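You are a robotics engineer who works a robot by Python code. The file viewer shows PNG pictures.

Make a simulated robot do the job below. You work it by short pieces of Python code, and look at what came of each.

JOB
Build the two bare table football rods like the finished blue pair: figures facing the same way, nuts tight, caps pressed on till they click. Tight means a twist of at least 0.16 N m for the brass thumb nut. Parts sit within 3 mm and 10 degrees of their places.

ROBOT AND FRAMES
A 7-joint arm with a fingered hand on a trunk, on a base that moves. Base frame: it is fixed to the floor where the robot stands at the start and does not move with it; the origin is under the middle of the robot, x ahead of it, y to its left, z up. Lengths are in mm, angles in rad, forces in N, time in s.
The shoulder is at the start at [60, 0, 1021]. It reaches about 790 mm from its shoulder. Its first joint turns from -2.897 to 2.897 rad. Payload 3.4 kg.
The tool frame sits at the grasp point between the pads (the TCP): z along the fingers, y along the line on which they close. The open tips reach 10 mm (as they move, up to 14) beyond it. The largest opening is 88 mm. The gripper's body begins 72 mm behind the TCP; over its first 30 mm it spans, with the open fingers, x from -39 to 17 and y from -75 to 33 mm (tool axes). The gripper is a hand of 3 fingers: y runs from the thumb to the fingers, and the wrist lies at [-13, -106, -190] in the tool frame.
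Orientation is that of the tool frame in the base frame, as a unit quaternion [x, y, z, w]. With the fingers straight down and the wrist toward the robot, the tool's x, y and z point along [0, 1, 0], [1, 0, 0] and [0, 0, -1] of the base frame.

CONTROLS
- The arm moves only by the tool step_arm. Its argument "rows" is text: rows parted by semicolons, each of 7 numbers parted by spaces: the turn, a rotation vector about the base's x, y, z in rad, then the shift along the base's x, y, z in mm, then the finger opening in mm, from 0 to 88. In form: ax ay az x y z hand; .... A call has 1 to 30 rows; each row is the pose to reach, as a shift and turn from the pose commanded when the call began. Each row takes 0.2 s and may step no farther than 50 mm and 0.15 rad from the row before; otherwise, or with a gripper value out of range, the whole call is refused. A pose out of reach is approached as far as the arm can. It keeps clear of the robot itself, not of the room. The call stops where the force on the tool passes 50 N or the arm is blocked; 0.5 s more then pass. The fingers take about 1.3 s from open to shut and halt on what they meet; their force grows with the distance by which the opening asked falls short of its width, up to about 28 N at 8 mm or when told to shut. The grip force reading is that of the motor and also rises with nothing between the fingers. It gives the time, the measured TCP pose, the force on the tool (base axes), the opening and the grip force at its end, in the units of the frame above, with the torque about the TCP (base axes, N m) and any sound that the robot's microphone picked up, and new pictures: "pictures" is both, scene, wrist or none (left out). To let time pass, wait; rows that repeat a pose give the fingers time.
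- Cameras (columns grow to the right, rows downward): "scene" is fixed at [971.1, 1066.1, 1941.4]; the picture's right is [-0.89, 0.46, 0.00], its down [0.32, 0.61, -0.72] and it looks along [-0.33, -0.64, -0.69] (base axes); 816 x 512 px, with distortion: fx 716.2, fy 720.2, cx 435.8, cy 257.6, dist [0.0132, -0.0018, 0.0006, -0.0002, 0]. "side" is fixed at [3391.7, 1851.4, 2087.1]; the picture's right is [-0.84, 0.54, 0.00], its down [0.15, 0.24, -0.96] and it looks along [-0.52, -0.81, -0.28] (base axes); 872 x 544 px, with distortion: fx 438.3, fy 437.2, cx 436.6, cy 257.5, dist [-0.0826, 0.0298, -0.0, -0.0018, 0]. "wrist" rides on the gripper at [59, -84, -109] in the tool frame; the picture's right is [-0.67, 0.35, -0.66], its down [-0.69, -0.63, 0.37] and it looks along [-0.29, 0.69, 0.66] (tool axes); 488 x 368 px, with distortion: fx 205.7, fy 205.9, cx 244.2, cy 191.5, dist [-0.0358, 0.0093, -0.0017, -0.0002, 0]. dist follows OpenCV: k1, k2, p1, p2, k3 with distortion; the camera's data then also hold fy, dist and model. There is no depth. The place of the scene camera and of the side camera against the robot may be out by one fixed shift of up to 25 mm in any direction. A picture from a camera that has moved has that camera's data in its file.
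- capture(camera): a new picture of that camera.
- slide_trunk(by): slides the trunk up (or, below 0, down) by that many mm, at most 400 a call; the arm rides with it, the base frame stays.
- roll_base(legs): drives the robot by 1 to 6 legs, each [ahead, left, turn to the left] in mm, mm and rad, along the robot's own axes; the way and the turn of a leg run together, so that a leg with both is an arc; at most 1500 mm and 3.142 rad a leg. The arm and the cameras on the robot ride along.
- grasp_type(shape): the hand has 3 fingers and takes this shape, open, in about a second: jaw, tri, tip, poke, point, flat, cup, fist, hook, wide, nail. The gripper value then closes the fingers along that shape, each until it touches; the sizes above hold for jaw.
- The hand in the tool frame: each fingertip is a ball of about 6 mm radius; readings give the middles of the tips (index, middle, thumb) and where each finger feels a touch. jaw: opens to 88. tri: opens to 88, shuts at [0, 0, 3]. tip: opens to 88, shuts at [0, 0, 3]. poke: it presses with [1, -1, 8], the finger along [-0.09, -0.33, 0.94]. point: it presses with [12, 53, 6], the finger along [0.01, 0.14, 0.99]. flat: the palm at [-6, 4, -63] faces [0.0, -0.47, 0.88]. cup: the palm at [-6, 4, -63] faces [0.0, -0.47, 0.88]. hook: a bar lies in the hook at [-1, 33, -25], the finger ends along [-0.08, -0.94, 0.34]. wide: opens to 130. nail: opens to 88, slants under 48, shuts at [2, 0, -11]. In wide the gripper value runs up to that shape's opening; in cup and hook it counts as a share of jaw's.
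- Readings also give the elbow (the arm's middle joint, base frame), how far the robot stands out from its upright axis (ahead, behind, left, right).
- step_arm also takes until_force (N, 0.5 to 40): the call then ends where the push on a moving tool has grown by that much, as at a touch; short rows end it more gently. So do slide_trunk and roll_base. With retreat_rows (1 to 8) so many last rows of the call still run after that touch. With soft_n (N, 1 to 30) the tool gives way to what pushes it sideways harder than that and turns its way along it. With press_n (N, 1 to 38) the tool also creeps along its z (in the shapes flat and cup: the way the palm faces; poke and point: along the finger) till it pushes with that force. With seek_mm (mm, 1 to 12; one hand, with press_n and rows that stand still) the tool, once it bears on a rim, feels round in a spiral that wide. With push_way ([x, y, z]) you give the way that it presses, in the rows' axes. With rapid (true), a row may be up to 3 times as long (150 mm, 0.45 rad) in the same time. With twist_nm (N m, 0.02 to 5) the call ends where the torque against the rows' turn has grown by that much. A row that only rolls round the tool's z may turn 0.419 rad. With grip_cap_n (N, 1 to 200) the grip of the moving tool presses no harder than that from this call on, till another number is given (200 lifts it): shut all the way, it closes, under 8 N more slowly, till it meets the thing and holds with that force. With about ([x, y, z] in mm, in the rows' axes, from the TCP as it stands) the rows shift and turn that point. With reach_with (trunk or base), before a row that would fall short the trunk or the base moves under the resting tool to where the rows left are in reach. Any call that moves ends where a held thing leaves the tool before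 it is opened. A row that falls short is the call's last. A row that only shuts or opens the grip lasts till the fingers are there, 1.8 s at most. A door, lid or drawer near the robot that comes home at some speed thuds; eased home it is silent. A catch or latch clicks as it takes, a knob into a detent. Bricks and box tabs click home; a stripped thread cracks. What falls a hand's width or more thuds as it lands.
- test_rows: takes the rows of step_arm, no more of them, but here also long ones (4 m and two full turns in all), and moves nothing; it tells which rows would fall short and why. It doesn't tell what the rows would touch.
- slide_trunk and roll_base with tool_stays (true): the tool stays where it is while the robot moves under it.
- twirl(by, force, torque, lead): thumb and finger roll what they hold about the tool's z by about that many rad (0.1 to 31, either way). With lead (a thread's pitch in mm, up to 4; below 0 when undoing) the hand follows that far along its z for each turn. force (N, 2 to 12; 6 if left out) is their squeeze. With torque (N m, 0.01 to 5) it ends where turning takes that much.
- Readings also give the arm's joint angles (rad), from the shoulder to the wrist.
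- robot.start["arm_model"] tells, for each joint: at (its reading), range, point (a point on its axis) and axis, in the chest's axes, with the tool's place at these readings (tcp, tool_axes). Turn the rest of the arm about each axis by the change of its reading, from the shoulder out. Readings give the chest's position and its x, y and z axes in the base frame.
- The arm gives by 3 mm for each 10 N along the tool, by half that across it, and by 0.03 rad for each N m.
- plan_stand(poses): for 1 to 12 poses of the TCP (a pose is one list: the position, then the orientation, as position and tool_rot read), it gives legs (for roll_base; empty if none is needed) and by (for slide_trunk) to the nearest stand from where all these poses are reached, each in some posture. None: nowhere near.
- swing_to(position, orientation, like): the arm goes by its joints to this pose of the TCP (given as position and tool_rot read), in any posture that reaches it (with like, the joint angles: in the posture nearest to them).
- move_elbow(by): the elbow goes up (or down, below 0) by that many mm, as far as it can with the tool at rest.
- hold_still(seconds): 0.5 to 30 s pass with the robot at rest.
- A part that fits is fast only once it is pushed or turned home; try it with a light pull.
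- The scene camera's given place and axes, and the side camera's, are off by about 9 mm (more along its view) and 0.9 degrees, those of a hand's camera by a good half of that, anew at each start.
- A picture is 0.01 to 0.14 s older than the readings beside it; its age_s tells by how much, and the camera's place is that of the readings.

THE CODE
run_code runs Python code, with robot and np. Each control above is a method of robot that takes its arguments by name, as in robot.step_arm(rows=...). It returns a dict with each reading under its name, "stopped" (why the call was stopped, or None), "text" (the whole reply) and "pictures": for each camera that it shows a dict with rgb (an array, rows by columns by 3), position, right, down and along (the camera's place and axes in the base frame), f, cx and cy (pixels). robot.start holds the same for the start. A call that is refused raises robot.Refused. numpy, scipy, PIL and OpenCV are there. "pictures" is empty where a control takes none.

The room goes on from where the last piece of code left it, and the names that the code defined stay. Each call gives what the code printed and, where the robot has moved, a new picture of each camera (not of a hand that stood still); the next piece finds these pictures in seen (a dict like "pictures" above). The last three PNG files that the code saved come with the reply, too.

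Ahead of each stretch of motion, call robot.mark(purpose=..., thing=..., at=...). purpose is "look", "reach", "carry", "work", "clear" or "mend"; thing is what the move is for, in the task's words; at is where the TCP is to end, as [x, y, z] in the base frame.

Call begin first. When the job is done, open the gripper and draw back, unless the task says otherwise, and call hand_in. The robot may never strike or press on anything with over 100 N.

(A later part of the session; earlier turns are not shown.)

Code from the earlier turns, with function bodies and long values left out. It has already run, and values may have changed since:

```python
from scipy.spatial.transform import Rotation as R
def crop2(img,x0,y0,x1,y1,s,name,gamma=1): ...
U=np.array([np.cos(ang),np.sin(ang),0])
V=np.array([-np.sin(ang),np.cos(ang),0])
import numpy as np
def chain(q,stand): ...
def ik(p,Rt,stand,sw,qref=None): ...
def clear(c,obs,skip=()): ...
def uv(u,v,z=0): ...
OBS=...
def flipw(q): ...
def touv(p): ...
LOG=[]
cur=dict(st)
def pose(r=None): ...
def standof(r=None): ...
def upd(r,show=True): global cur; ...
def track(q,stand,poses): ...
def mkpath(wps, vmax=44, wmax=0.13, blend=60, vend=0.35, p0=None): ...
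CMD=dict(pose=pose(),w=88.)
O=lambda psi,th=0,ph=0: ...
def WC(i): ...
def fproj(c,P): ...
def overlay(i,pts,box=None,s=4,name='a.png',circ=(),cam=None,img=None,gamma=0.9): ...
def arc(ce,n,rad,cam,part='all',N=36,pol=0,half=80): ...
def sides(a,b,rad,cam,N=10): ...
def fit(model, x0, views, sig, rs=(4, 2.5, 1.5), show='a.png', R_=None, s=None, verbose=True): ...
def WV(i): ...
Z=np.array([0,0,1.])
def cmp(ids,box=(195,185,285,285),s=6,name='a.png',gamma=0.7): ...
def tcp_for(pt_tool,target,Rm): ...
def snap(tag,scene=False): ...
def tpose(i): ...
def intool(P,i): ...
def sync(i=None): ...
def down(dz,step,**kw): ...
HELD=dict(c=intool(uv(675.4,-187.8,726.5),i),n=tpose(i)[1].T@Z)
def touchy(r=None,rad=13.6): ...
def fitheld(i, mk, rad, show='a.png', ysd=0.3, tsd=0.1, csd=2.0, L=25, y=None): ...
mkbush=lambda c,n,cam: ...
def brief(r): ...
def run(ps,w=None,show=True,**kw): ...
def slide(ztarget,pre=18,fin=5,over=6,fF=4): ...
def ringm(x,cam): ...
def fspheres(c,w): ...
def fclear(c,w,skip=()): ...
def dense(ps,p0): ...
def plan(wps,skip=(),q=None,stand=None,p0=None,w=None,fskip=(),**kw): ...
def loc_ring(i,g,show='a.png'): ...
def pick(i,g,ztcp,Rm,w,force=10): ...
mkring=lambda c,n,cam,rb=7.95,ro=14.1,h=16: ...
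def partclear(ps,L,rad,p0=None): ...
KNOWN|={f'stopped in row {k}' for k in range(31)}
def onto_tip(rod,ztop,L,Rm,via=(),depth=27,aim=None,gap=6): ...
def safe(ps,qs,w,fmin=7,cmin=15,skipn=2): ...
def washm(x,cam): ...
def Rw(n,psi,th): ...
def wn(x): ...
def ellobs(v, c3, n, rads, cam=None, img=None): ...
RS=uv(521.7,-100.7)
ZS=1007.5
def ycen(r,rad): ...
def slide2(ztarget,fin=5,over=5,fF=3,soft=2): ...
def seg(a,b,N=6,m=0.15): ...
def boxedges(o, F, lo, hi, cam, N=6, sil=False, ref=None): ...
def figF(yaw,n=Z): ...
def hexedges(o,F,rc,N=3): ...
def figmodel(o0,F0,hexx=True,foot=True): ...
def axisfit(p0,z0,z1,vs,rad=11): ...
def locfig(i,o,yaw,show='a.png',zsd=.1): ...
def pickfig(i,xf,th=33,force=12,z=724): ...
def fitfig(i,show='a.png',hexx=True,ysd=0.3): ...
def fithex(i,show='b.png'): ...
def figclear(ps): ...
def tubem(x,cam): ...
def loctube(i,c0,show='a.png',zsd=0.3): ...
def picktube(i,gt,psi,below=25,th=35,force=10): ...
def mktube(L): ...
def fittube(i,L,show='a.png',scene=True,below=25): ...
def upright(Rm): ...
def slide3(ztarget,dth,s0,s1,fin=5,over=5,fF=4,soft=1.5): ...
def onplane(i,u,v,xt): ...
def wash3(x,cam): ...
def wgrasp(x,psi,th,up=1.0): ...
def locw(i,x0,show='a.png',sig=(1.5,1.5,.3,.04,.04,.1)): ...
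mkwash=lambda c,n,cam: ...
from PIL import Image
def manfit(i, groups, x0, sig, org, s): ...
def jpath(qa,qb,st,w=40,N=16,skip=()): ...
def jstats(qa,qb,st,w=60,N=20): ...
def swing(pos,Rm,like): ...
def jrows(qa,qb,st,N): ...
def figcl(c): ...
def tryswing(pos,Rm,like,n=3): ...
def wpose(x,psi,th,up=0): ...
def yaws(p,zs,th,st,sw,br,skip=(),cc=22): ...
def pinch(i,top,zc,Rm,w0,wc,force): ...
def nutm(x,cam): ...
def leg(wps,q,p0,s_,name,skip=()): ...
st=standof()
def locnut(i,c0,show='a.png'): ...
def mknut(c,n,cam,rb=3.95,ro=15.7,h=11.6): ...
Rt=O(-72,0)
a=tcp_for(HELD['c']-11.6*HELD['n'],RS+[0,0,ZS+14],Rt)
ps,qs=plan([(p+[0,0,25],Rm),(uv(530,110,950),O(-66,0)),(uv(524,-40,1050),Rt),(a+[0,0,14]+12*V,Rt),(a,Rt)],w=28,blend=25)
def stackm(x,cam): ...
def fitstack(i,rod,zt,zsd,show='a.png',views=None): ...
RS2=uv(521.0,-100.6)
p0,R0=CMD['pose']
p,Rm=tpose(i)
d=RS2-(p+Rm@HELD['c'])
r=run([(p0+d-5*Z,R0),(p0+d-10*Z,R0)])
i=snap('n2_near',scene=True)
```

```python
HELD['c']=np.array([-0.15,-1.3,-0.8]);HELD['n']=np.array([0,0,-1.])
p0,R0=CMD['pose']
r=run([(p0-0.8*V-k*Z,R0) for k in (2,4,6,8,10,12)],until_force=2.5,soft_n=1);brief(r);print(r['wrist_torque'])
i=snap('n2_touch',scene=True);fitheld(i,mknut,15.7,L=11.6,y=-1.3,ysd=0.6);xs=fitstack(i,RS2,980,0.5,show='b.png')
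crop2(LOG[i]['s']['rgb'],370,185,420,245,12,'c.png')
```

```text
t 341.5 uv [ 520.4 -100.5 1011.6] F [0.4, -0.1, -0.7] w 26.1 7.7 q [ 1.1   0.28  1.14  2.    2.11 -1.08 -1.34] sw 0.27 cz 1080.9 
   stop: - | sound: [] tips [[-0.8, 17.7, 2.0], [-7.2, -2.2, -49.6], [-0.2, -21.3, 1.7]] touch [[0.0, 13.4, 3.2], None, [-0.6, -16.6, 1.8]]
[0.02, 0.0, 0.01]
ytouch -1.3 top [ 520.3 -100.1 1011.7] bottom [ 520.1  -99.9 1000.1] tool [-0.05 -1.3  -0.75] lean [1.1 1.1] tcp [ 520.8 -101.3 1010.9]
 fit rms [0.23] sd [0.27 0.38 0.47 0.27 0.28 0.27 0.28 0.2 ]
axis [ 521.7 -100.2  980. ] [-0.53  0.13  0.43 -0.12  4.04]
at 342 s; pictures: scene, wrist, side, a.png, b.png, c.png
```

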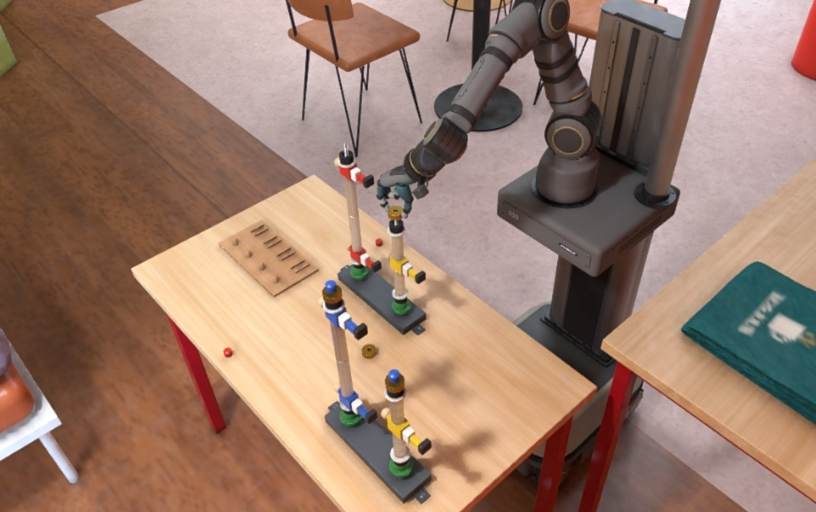

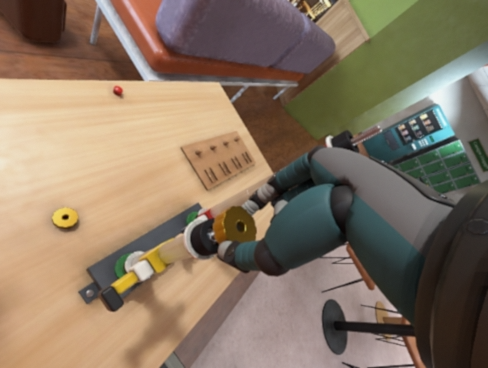

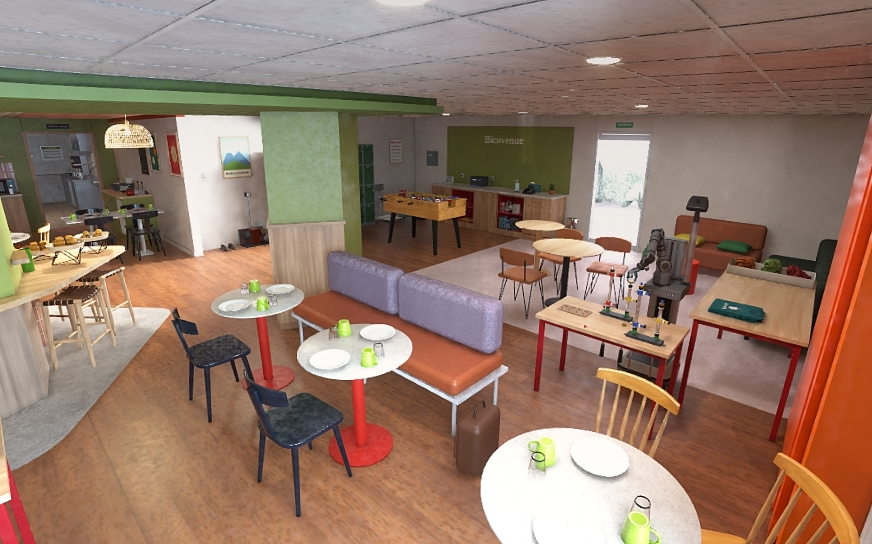

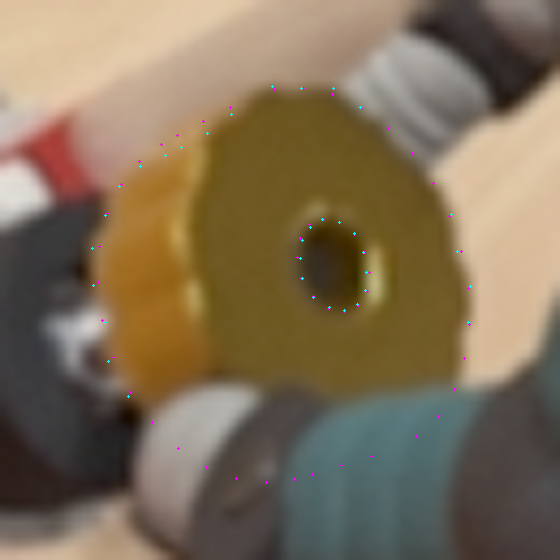

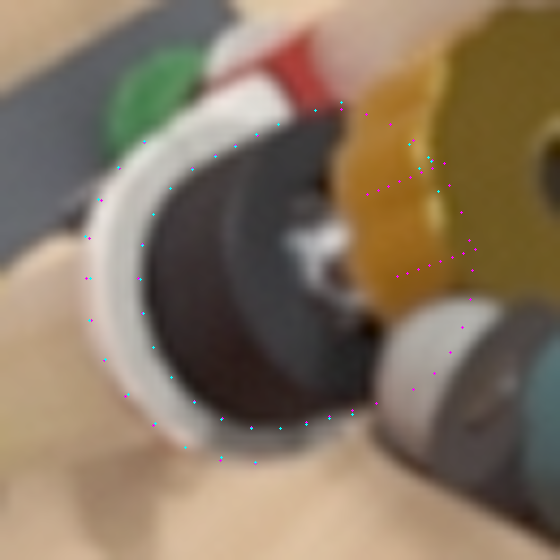

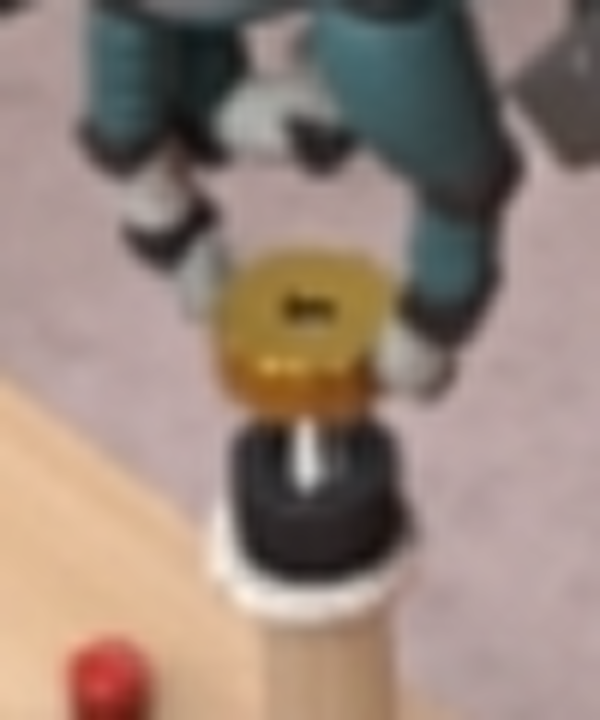

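```python
r=down(21,3,until_force=2.5,soft_n=1);brief(r);print(r['wrist_torque'])
i=snap('n2_touch2',scene=True);fitheld(i,mknut,15.7,L=11.6,y=-1.3,ysd=0.6)
crop2(LOG[i]['s']['rgb'],370,185,420,245,12,'c.png')
```

```text
t 343.3 uv [ 520.9 -100.9  997.5] F [-1.3, 0.9, 1.6] w 26.1 7.8 q [ 1.07  0.31  1.12  2.01  2.06 -1.07 -1.3 ] sw 0.29 cz 1080.9 | STOP stopped in row 7: the force on the tool changed by as much as was asked; the commanded pos
   stop: stopped in row 7: the force on the tool  | sound: [] tips [[-0.8, 17.7, 2.0], [-7.2, -2.2, -49.6], [-0.2, -21.3, 1.7]] touch [[-0.1, 14.3, 2.8], None, [-0.1, -17.0, 1.5]]
[-0.01, 0.02, -0.02]
ytouch -1.3 top [ 519.7 -100.3  998.1] bottom [ 519.2 -100.8  986.5] tool [-0.6  -1.34  0.13] lean [ 3.2 -1.7] tcp [ 520.7 -101.4  998.2]
at 343 s; pictures: scene, wrist, side, a.png, c.png
```

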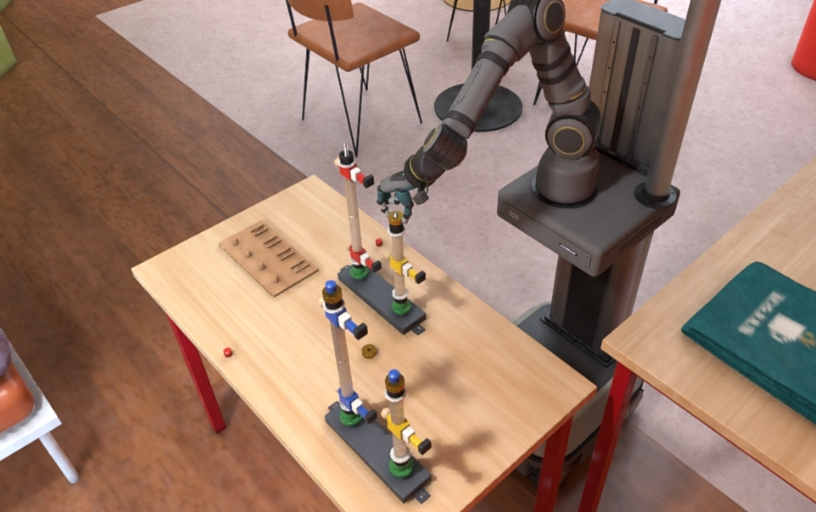

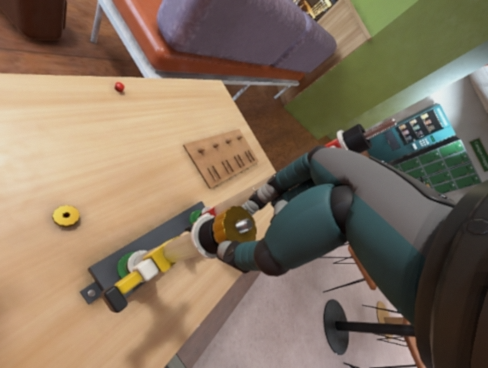

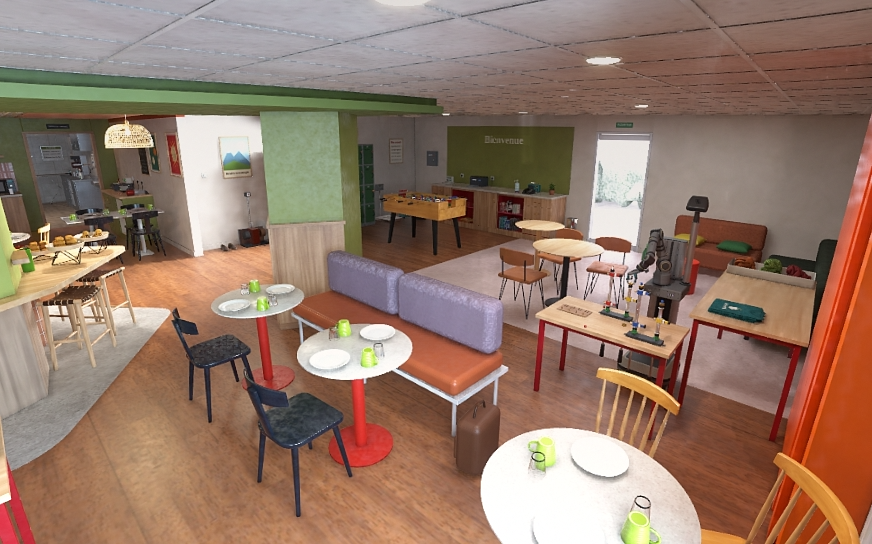

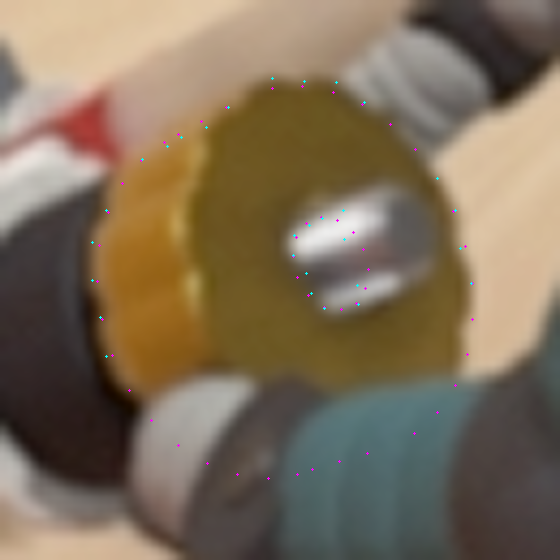

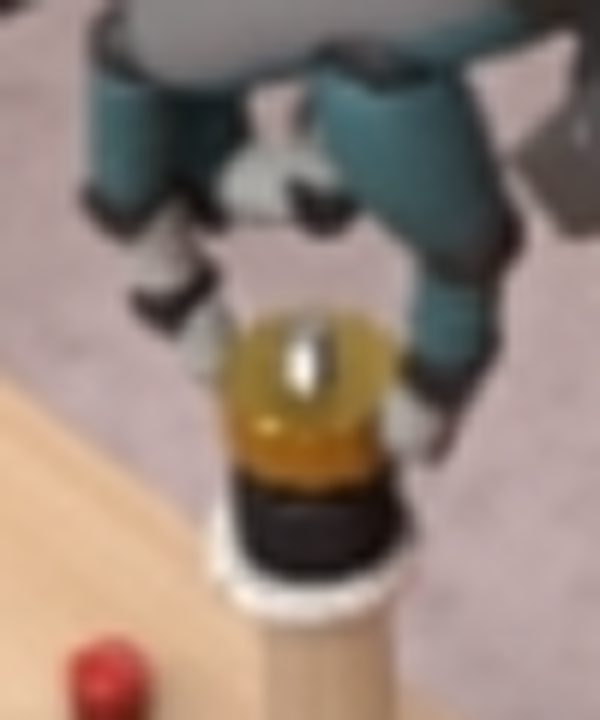

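```python
robot.mark(purpose='work',thing='brass thumb nut',at=[float(x) for x in RS+[0,0,990]])
r=robot.twirl(by=6.28,force=6,torque=0.2,lead=2.5);print(r['text'][:1500]);upd(r);sync()
i=snap('n2_tw1',scene=True);cmp([i-1,i],name='b.png')
crop2(LOG[i]['s']['rgb'],370,185,420,245,12,'c.png')
```

```text
t: 363.8
position: [529.5, 41.8, 996.3]
tool_rot: [0.957, 0.291, 0.0, -0.001]
force: [-0.3, 0.3, 0.0]
wrist_torque: [-0.03, 0.0, 0.01]
width: 33.9
finger_force: 0.1
shape: tip
fingertips: [[5.5, 22.1, 3.9], [-7.3, -2.8, -42.9], [-3.1, -24.4, 3.7]]
joint angles: [1.068, 0.318, 1.11, 2.014, 2.054, -1.065, -1.288]
elbow: [206.4, 3.2, 1326.9]
trunk travel left (down, up): [-555.0, 35.0]
robot x, y, heading: [60.7, 37.4, 0.267]
stands out: [497.0, 265.0, 275.0, 265.0]
chest position: [58.5, 34.0, 1080.9]
chest axes: [[0.9636, 0.2674, 0.0003], [-0.2674, 0.9636, -0.0004], [-0.0004, 0.0003, 1.0]]
fingers rolled: 6.248
strokes: 10
t 363.8 stop None uv [ 521.5 -100.7  996.3] F [-0.3, 0.3, 0.0] w 33.9 0.1 q [ 1.07  0.32  1.11  2.01  2.05 -1.06 -1.29] sw 0.3 cz 1080.9
at 364 s; pictures: scene, wrist, side, b.png, c.png
```

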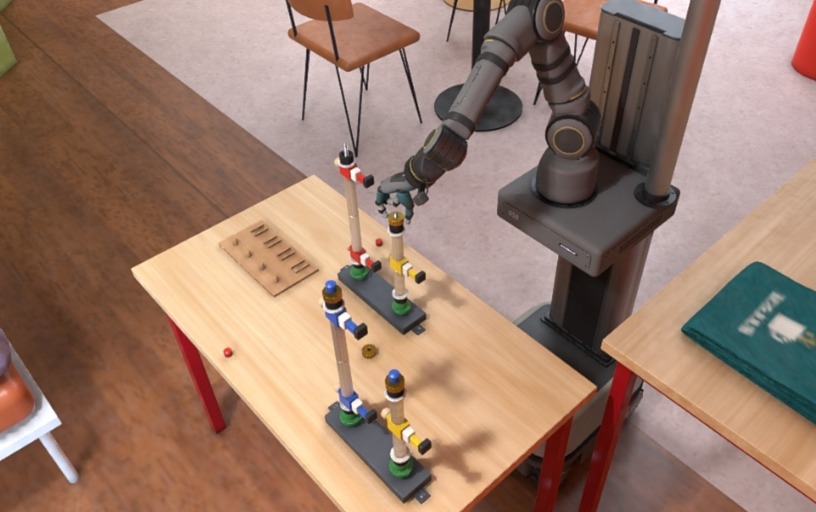

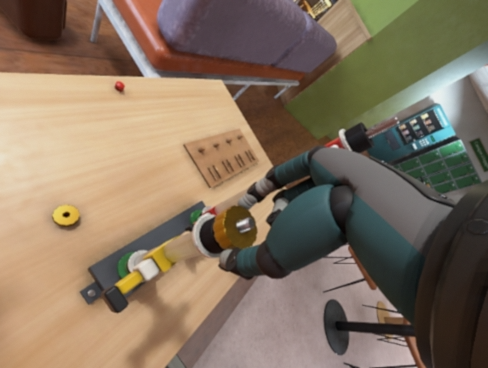

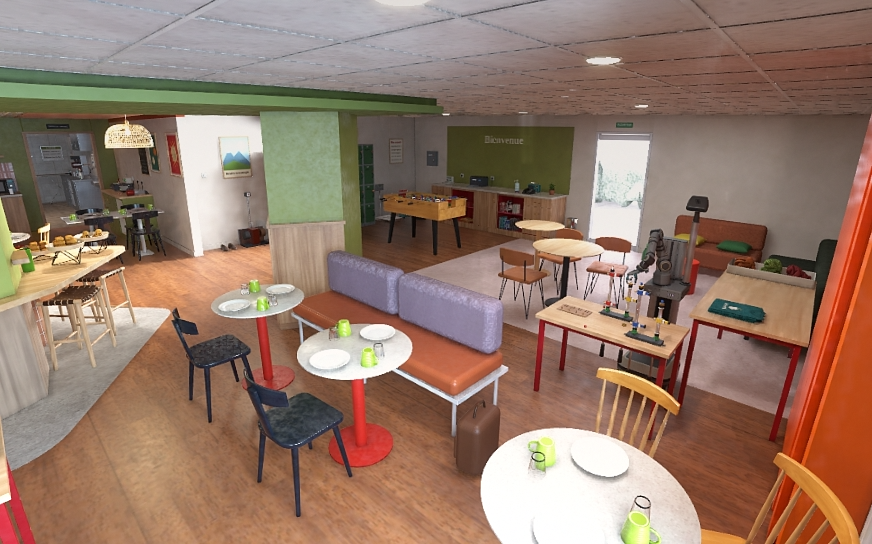

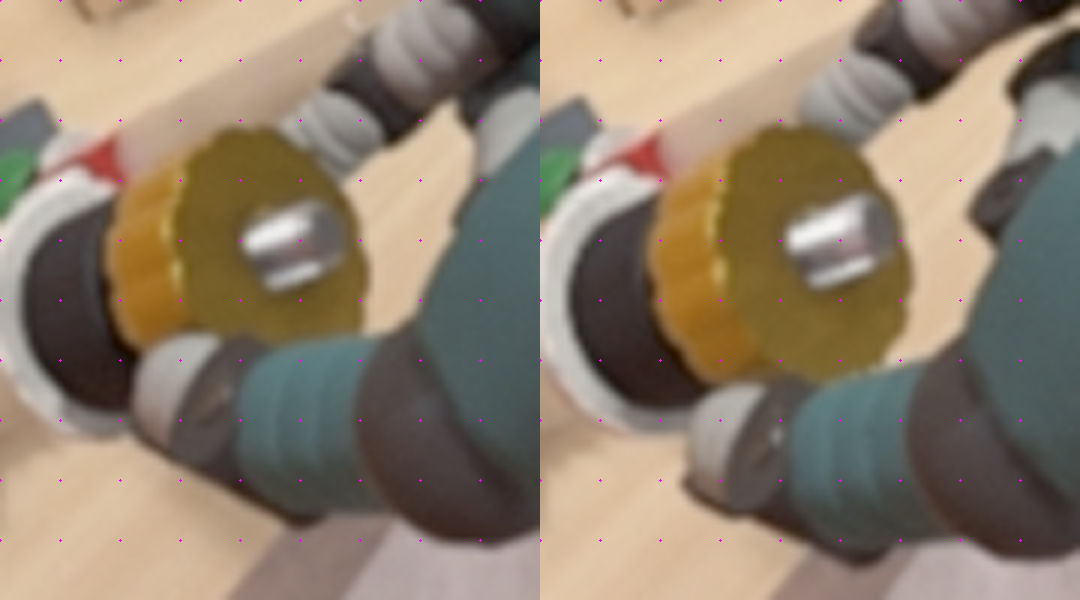

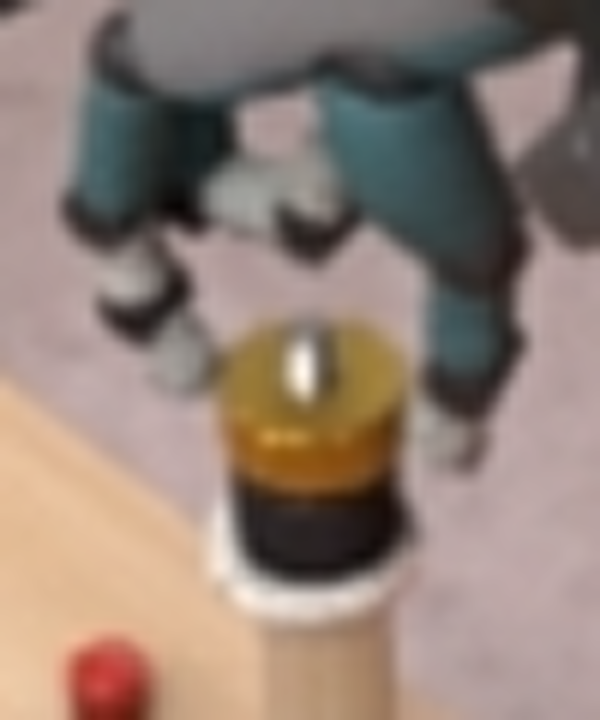

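```python
def gapm(x,cam):
    c=x[:3];t=c+Z*x[3]
    return [arc(c-Z*16,Z,14.1,cam,'near',N=24,half=65),arc(c-Z*19,Z,18,cam,'near',N=24,half=60),arc(t,Z,15.7,cam,'far',N=30,half=85),arc(t-Z*11.6,Z,15.7,cam,'near',N=30,half=60)]+sides(c-Z*9,c-Z*15,14.1,cam,N=3)+sides(t-Z*2,t-Z*10,15.7,cam,N=3)
def gap(i,rod,zt,g0,show='a.png'):
    x,_=fit(gapm,np.r_[rod[:2],zt,g0+11.6],[WV(i)],[1.5,1.5,0.3,2],show=show,rs=(2.5,1.5),verbose=False);print('axis',touv(x[:3]),'gap',round(x[3]-11.6,2),'nut top in tool',intool(x[:3]+Z*x[3],i).round(1));return x
gap(i-1,RS2,980,7);gap(i,RS2,980,6,show='b.png')
```

```text
axis [ 520.6 -100.1  980. ] gap 7.0 nut top in tool [ 0.3 -1.3 -0.4]
axis [ 521.3 -100.1  980. ] gap 5.89 nut top in tool [ 0.4 -1.3 -1.6]
at 364 s; pictures: a.png, b.png
```

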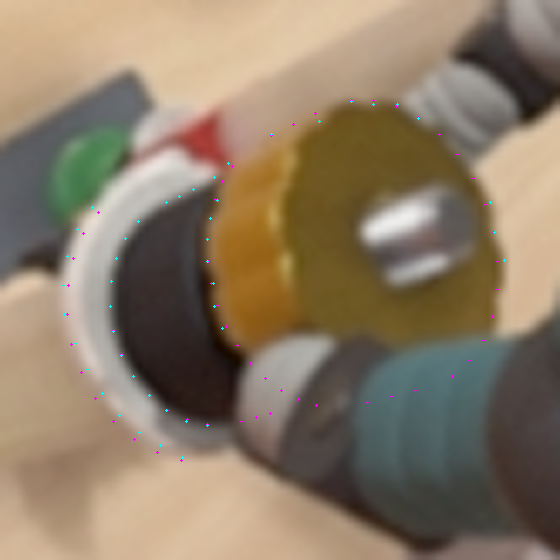

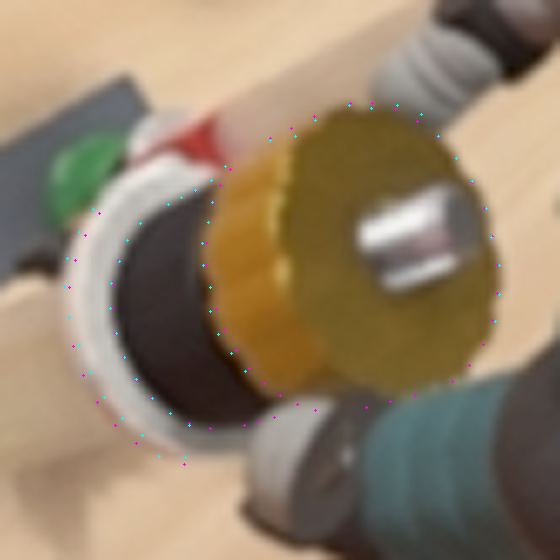

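```python
r=robot.twirl(by=31,force=6,torque=0.2,lead=1.25);print({k:r[k] for k in r if k not in KNOWN or k in('stopped','sound','wrist_torque')});upd(r);sync()
i=snap('n2_tw2',scene=True);gap(i,RS2,980,2.2)
crop2(LOG[i]['s']['rgb'],370,185,420,245,12,'c.png')
```

```text
{'stopped': 'the grip shut on nothing', 'wrist_torque': [0.02, -0.01, -0.03], 'fingers rolled': 16.877, 'strokes': 24}
t 431.8 stop the grip shut on nothing uv [536.  -81.8 992.9] F [0.2, 1.4, -2.1] w 0.0 8.6 q [ 1.18  1.17  1.44  1.34  2.63 -1.54  1.55] sw 1.2 cz 1081.3
axis [522.1 -99.9 980.1] gap 3.5 nut top in tool [ 15.8 -16.2  -2.2]
at 432 s; pictures: scene, wrist, side, a.png, c.png
```

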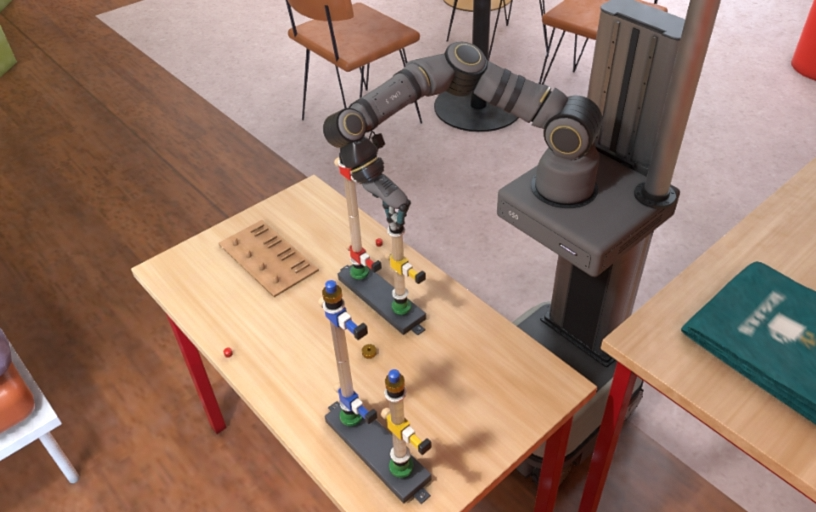

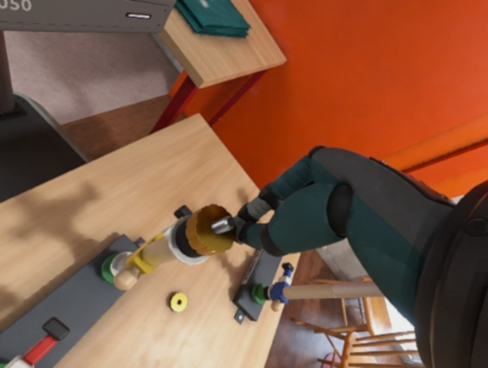

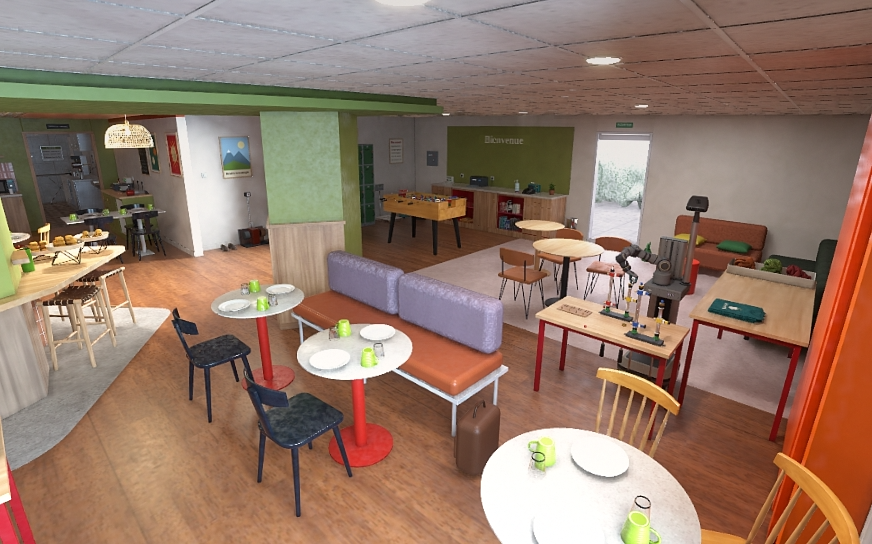

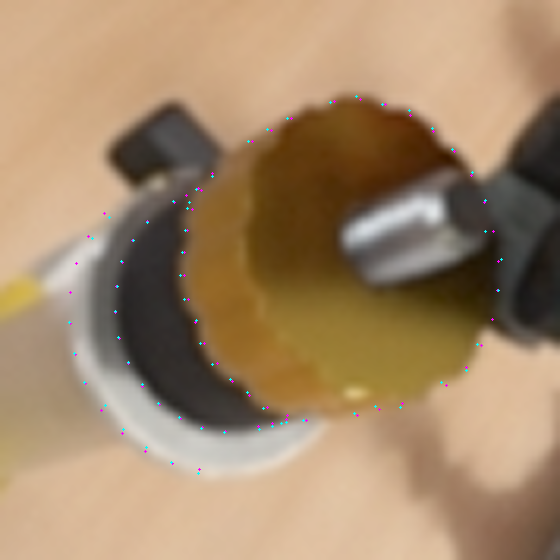

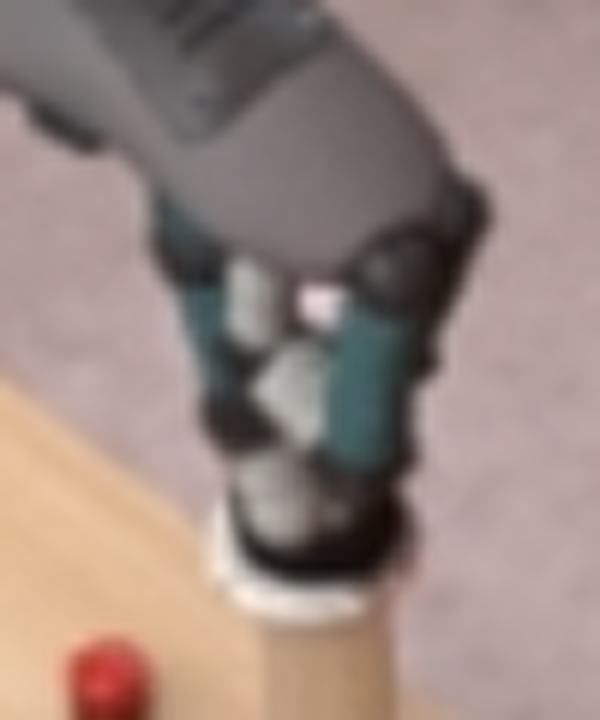

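```python
print(r['text'])
p,Rm=pose();print('psi',np.degrees(np.arctan2(Rm[:,1]@V,Rm[:,1]@U)),'z axis',Rm[:,2].round(3))
q=np.array(cur['joint angles']);c=chain(q,standof());print(clear(c,OBS),clear(c,OBS,('S','Sbump','Swash','Stube2')),fclear(c,0))
print({k:(touv(v) if np.ndim(v)==1 and len(v)==3 else None) for k,v in c.items() if isinstance(v,np.ndarray)})
print('cam',touv(WC(i)['position']))
crop2(LOG[i]['s']['rgb'],300,80,460,340,4,'a.png')
s=seen['side']['rgb'];crop2(s,580,230,690,350,8,'b.png')
```

```text
t: 431.8
position: [538.4, 63.9, 992.9]
tool_rot: [-0.196, 0.981, -0.001, 0.0]
force: [0.2, 1.4, -2.1]
mean force: [3.34, 1.08, -0.02]
wrist_torque: [0.02, -0.01, -0.03]
width: 0.0
finger_force: 8.6
shape: tip
fingertips: [[2.6, -0.6, 2.0], [-7.9, -1.9, -48.6], [-4.4, -3.3, 0.6]]
joint angles: [1.182, 1.173, 1.436, 1.342, 2.632, -1.545, 1.553]
elbow: [292.6, -118.8, 1177.3]
trunk travel left (down, up): [-555.0, 35.0]
robot x, y, heading: [60.7, 37.4, 0.267]
stands out: [536.0, 265.0, 275.0, 285.0]
chest position: [58.9, 34.0, 1081.3]
chest axes: [[0.9636, 0.2674, -0.0001], [-0.2674, 0.9636, -0.0002], [0.0, 0.0003, 1.0]]
fingers rolled: 16.877
strokes: 24
stopped: the grip shut on nothing
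psi 97.1563493142264 z axis [ 0.    -0.002 -1.   ]
(44, 'Lfig2', 'cam') (44, 'Lfig2', 'cam') (1, 'S')
{'s': array([ 126.5,   17. , 1081.6]), 'u': array([ 186.1, -128. , 1147.5]), 'e': array([ 249.9, -193.8, 1178.2]), 'f': array([ 353.5, -212.2, 1188.9]), 'w': array([ 562.4, -185.5, 1181.9]), 'R': None, 'p': array([536.3, -82.7, 991.8])}
cam [ 487.6 -174.8 1102.1]
at 432 s; pictures: a.png, b.png
```

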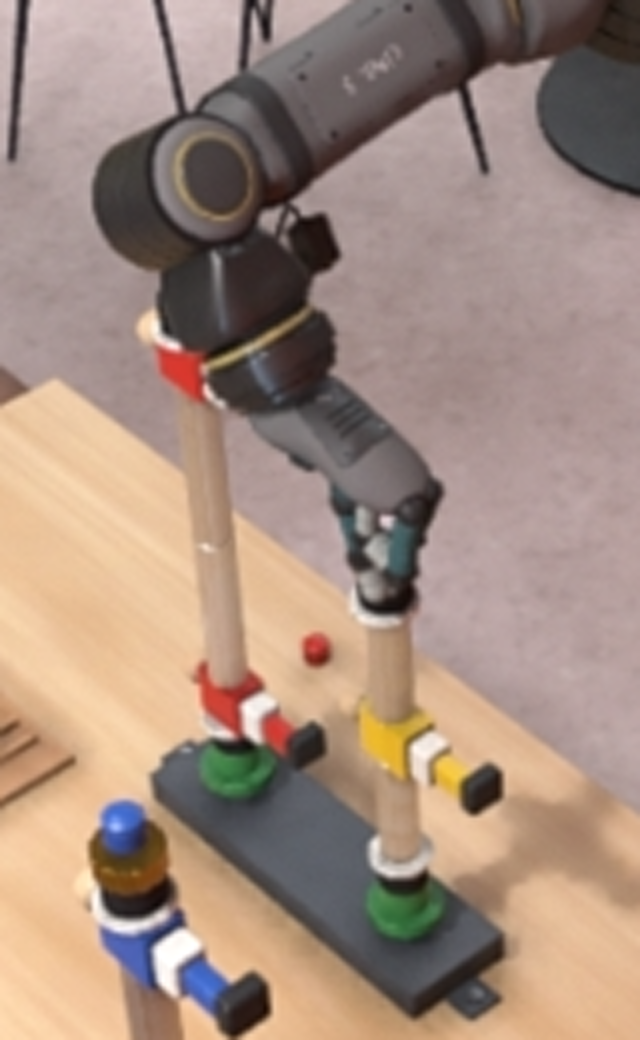

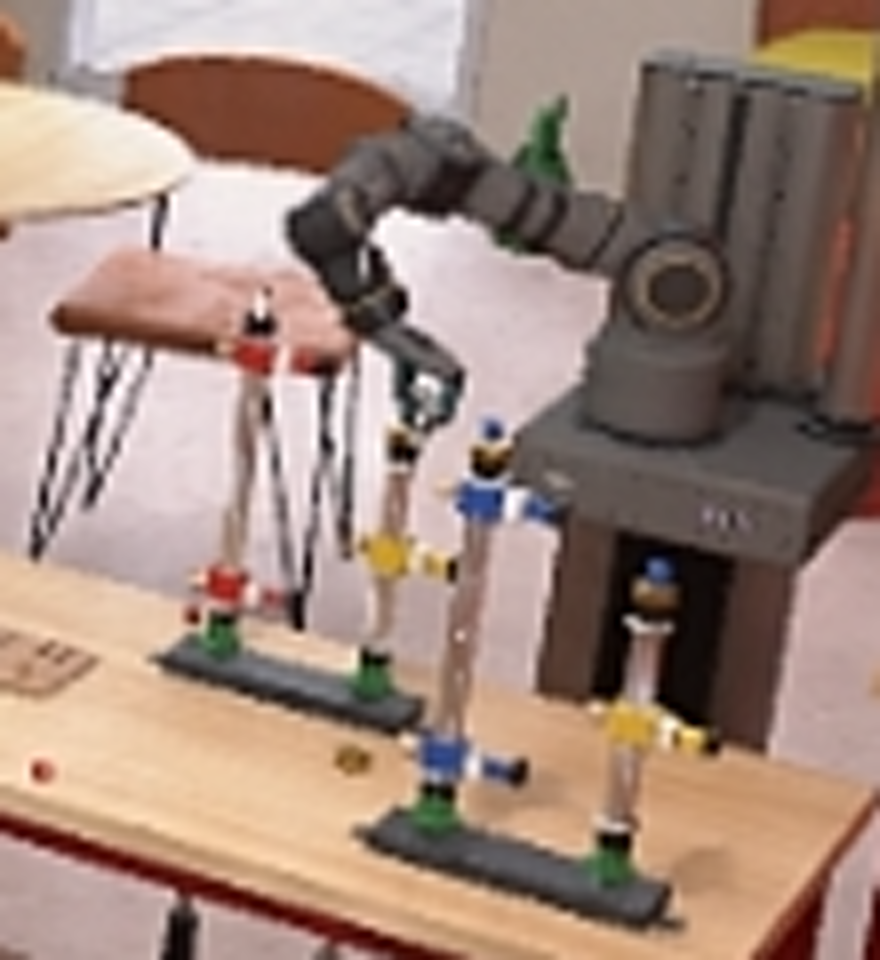

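```python
ids=[i-2,i-1,i];ims=[]
for k in ids:
    c=WC(k);cx,cy=fproj(c,np.array([RS+[0,0,990]]))[0];x0,y0=int(cx)-35,int(cy)-30;print(k,x0,y0)
    im=np.array(Image.fromarray(c['rgb'][y0:y0+60,x0:x0+70]).resize((560,480),Image.BICUBIC)).astype(float);im=(255*(im/255)**0.6).astype(np.uint8)
    ims.append(im)
Image.fromarray(np.hstack(ims)).save('a.png')
def protm(x,cam):
    c=x[:3];t=c+Z*x[3]
    return [arc(c,Z,15.7,cam,'far',N=30,half=85),arc(c-Z*11.6,Z,15.7,cam,'near',N=30,half=60),arc(t,Z,4,cam,'far',N=30,half=80),arc(c,Z,4.2,cam,'near',N=30,half=60)]+sides(c+Z*2,c+Z*9,4,cam,N=4)
for k,zt,h in zip(ids,(998.6,997.5,994),(10.5,11.6,15)):
    x,_=fit(protm,np.r_[uv(521,-100.1)[:2],zt,h],[WV(k)],[1.5,1.5,1.5,2.5],show='b.png' if k==i else 'c.png',rs=(2.5,1.5));print(touv(x[:3]),x[3].round(2))
```

```text
113 196 197
114 199 197
115 176 199
 fit rms [0.4] sd [0.12 0.68 0.75 0.31]
[520.4 -99.2 999.7] 11.2
 fit rms [0.3] sd [0.11 0.58 0.64 0.28]
[521.1 -99.1 998.3] 11.01
 fit rms [0.44] sd [0.12 0.39 0.55 0.3 ]
[ 521.7 -100.3  996.1] 13.04
at 432 s; pictures: a.png, c.png, b.png
```

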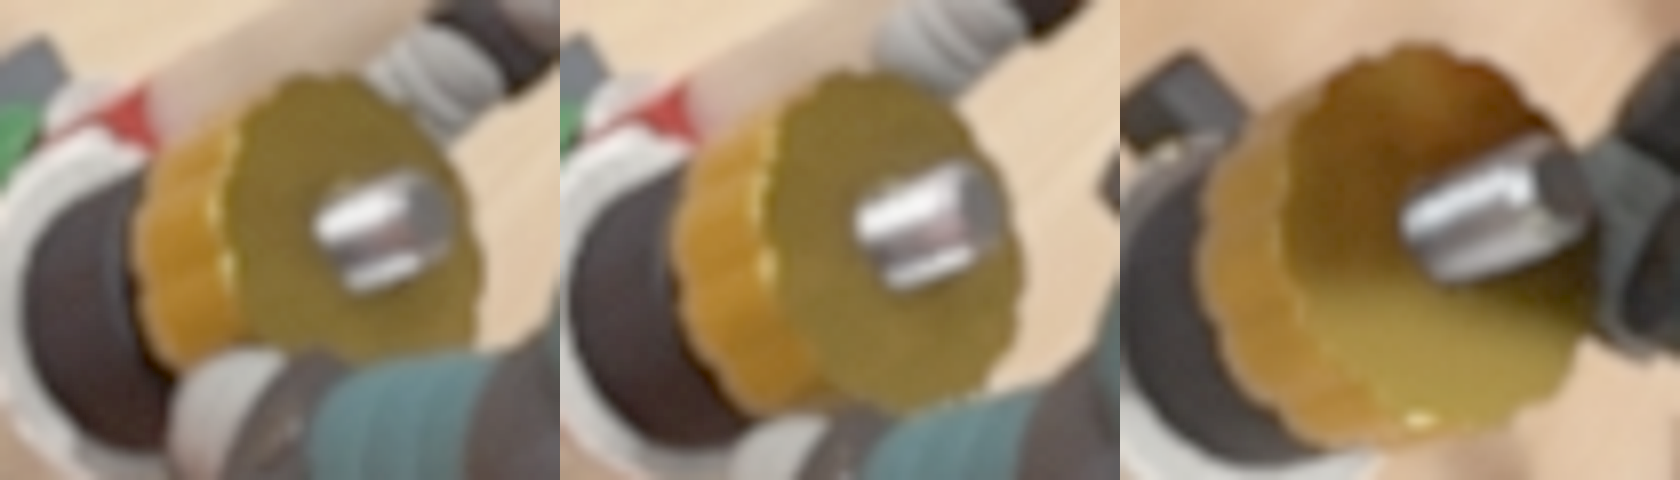

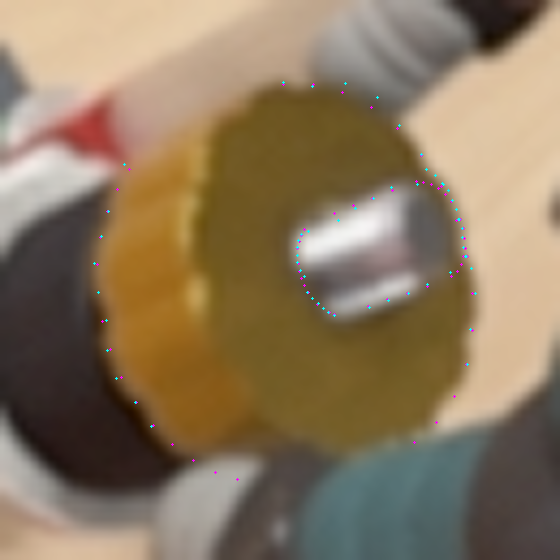

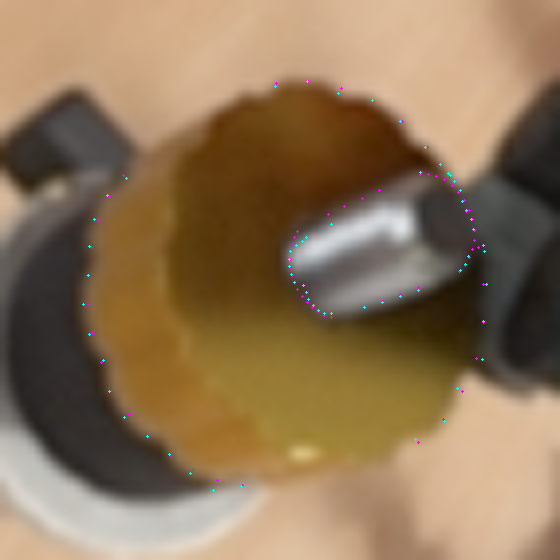

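```python
sync();p,Rm=CMD['pose'];q0=np.array(cur['joint angles']);st=standof()
OBS['Snut']=(RS+990*Z,RS+991*Z,15)
def unwind(pos_mid,tilt,zend=1030):
    wps=[(p+4*V+3*U+32*Z,Rm)]
    for k,psi in enumerate((130,165,200,235,262)):
        s=np.sin(np.pi*(k+1)/6);pp=(1-(k+1)/6)*(p+38*Z)+(k+1)/6*(RS+zend*Z);pp=pp+s*pos_mid
        wps.append((pp,R.from_rotvec(V*np.radians(tilt)*s).as_matrix()@O(psi,0)))
    wps.append((RS+zend*Z,O(288,0)));return wps
for pm,tilt in ((0*U,0),(-40*U,0),(0*U,-15),(-30*U,-15),(0*U,-25)):
    print((pm@U),tilt,end=' ');ps,qs=plan(unwind(pm,tilt),w=42,blend=15);print('    ',[clear(chain(q,st),OBS)[0] for q in qs][::2],np.array(qs)[:,5].min().round(2),np.array(qs)[:,4].max().round(2))
```

```text
0.0 0  rows 28 minclear (52, 'L', 'cam') at 3 jm -0.29 at 12 min|q6| 1.59 end q [ 1.28  1.06  1.76  1.96  1.51 -1.78 -1.22] sw 1.18 maxdq 0.12
   fingers (0, 'Snut') at 0 [9, 17, 20, 22, 24, 26, 26, 24, 23, 21, 20, 19, 18, 17, 17, 17, 17, 17, 18, 18, 19, 20, 21, 21, 22, 22, 23, 23]
     [65, 56, 52, 61, 77, 76, 76, 75, 75, 75, 75, 75, 75, 74] -2.3 2.66
-40.00000000000001 0  rows 28 minclear (51, 'L', 'cam') at 4 jm -0.27 at 15 min|q6| 1.59 end q [ 1.26  1.15  1.79  1.96  1.44 -1.86 -1.22] sw 1.28 maxdq 0.12
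   fingers (0, 'Snut') at 0 [9, 15, 14, 14, 14, 14, 13, 13, 12, 13, 13, 14, 15, 17, 19, 21, 22, 24, 26, 27, 28, 28, 26, 23, 21, 21, 22, 23]
     [65, 57, 51, 54, 65, 82, 83, 84, 83, 82, 80, 78, 76, 74] -2.28 2.66
0.0 -15  rows 29 minclear (52, 'L', 'cam') at 4 jm -0.03 at 13 min|q6| 1.59 end q [ 1.28  1.03  1.74  1.96  1.53 -1.75 -1.21] sw 1.14 maxdq 0.12
   fingers (0, 'Snut') at 0 [9, 17, 20, 22, 25, 27, 25, 22, 20, 17, 15, 14, 12, 12, 11, 11, 12, 13, 14, 14, 15, 17, 18, 20, 21, 22, 23, 23, 23]
     [65, 58, 52, 56, 70, 74, 73, 73, 73, 73, 73, 74, 75, 74, 73] -2.04 2.66
-30.000000000000004 -15  rows 29 minclear (52, 'L', 'cam') at 5 jm -0.02 at 16 min|q6| 1.59 end q [ 1.28  1.06  1.76  1.96  1.51 -1.78 -1.22] sw 1.18 maxdq 0.13
   fingers (0, 'Snut') at 0 [9, 15, 16, 17, 17, 18, 18, 19, 19, 19, 20, 20, 21, 22, 23, 24, 25, 26, 26, 27, 28, 26, 25, 23, 22, 21, 22, 22, 23]
     [65, 59, 53, 54, 64, 79, 82, 83, 83, 82, 81, 78, 77, 74, 73] -2.03 2.66
0.0 -25  rows 29 minclear (51, 'L', 'cam') at 5 jm 0.14 at 12 min|q6| 1.59 end q [ 1.29  0.98  1.72  1.96  1.57 -1.71 -1.21] sw 1.09 maxdq 0.14
   fingers (0, 'Snut') at 0 [9, 17, 20, 23, 26, 26, 23, 20, 17, 15, 12, 10, 8, 7, 7, 8, 9, 10, 10, 11, 13, 15, 17, 19, 20, 22, 23, 23, 23]
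     [65, 59, 52, 55, 67, 72, 71, 70, 71, 71, 72, 73, 74, 73, 73] -1.87 2.66
at 432 s; pictures: none, as the robot has not moved
```

```python
for zl,zt in ((45,1040),(70,1070),(100,1090)):
    psL=mkpath([(p+4*V+3*U+zl*Z,Rm)],p0=CMD['pose']);qa=track(q0,st,psL)[-1]
    for psi,sw in ((-72,0.22),(-50,0.1)):
        qb=flipw(ik(RS+zt*Z,O(psi,0),st,sw))
        print(zl,zt,psi,qb.round(2),jstats(qa,qb,st,42))
psL=mkpath([(p+4*V+3*U+60*Z,Rm)],p0=CMD['pose']);qa=track(q0,st,psL)[-1];qb=flipw(ik(RS+1060*Z,O(-72,0),st,0.2));print(qa.round(2),qb.round(2))
qb=np.array([1.15,0.2,1.16,1.9,2.2,-1.12,-1.45]);jpath(qa,qb,st,42,N=11)
```

```text
45 1040 -72 [ 1.16  0.22  1.19  1.94  2.2  -1.11 -1.43] (93, 29, 66, 12, np.float64(3.03))
45 1040 -50 [-1.23 -0.09 -1.33  2.07  2.34 -0.75 -1.88] (354, 118, 32, -2, np.float64(3.47))
70 1070 -72 [ 1.3   0.2   1.34  1.88  2.24 -1.17 -1.51] (100, 37, 88, 45, np.float64(3.12))
70 1070 -50 [-0.88 -0.11 -0.98  2.01  2.41 -0.83 -1.97] (311, 91, 49, 11, np.float64(3.58))
100 1090 -72 [ 1.37  0.19  1.43  1.84  2.26 -1.22 -1.56] (106, 36, 111, 59, np.float64(3.18))
100 1090 -50 [-0.74 -0.12 -0.83  1.96  2.45 -0.88 -2.02] (300, 110, 75, 33, np.float64(3.65))
[ 1.14  1.09  1.5   1.23  2.69 -1.66  1.6 ] [ 1.23  0.19  1.26  1.9   2.24 -1.14 -1.49]
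   0.0 [ 539.  -78. 1053.] z [-0. -0. -1.] (84, 'L', 'cam') (39, 'S')
   0.1 [ 550.  -81. 1050.] z [ 0.21 -0.1  -0.97] (80, 'L', 'cam') (46, 'S')
   0.2 [ 560.  -84. 1050.] z [ 0.39 -0.13 -0.91] (81, 'L', 'cam') (38, 'S')
   0.3 [ 568.  -85. 1052.] z [ 0.53 -0.11 -0.84] (84, 'S', 'hand') (30, 'S')
   0.4 [ 574.  -86. 1054.] z [ 0.61 -0.04 -0.79] (79, 'S', 'hand') (24, 'S')
   0.5 [ 576.  -86. 1056.] z [ 0.64  0.06 -0.77] (77, 'S', 'hand') (26, 'S')
   0.6 [ 574.  -86. 1057.] z [ 0.6   0.14 -0.79] (79, 'S', 'hand') (24, 'S')
   0.7 [ 567.  -88. 1056.] z [ 0.5   0.19 -0.84] (82, 'Lfig2', 'hand') (28, 'S')
   0.8 [ 557.  -93. 1056.] z [ 0.36  0.19 -0.91] (82, 'Lfig2', 'hand') (33, 'S')
   0.9 [ 544. -102. 1055.] z [ 0.2   0.11 -0.97] (84, 'Lfig2', 'hand') (34, 'Lfig2')
   1.0 [ 527. -114. 1057.] z [ 0.03 -0.02 -1.  ] (86, 'Lfig2', 'hand') (28, 'Lfig2')
at 432 s; pictures: none, as the robot has not moved
```

```python
robot.mark(purpose='mend',thing='brass thumb nut',at=[float(x) for x in RS+[0,0,993]])
psL=[(p+3*V+2*U+8*Z,Rm),(p+4*V+3*U+28*Z,Rm),(p+4*V+3*U+55*Z,Rm),(p+4*V+3*U+72*Z,Rm)]
r=run(psL,w=[0,0,42,42]);brief(r)
i=snap('S_lifted',scene=True)
qa=np.array(cur['joint angles']);tgt=RS+6*V+1068*Z;qb=flipw(ik(tgt,O(-68,0),st,0.16));print(qb.round(2),jstats(qa,qb,st,42))
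if abs(qb[0]-1.2)<0.3:
    r=tryswing(tgt,O(-68,0),qb)
    i=snap('S_back',scene=True)
crop2(LOG[i]['s']['rgb'],370,195,420,255,12,'a.png');crop2(LOG[i]['s']['rgb'],370,360,420,420,12,'b.png')
```

```text
t 433.9 uv [ 539.   -79.1 1065.8] F [0.8, 0.0, 0.4] w 40.8 0.0 q [ 1.13  1.12  1.55  1.2   2.65 -1.7   1.63] sw 1.27 cz 1081.2 
   stop: - | sound: [] tips [[-0.5, 27.3, 3.1], [-7.2, -3.1, -40.5], [-0.2, -27.8, 3.2]] touch None
[ 1.36  0.14  1.38  1.92  2.29 -1.09 -1.58] (118, 40, 90, 49, np.float64(3.21))
t 437.4 stop None uv [ 520.8  -93.8 1069.8] F [-0.4, 0.1, -0.4] w 41.1 0.0 q [ 1.36  0.13  1.37  1.92  2.3  -1.09 -1.59] sw 0.14 cz 1080.6
at 437 s; pictures: scene, wrist, side, a.png, b.png
```

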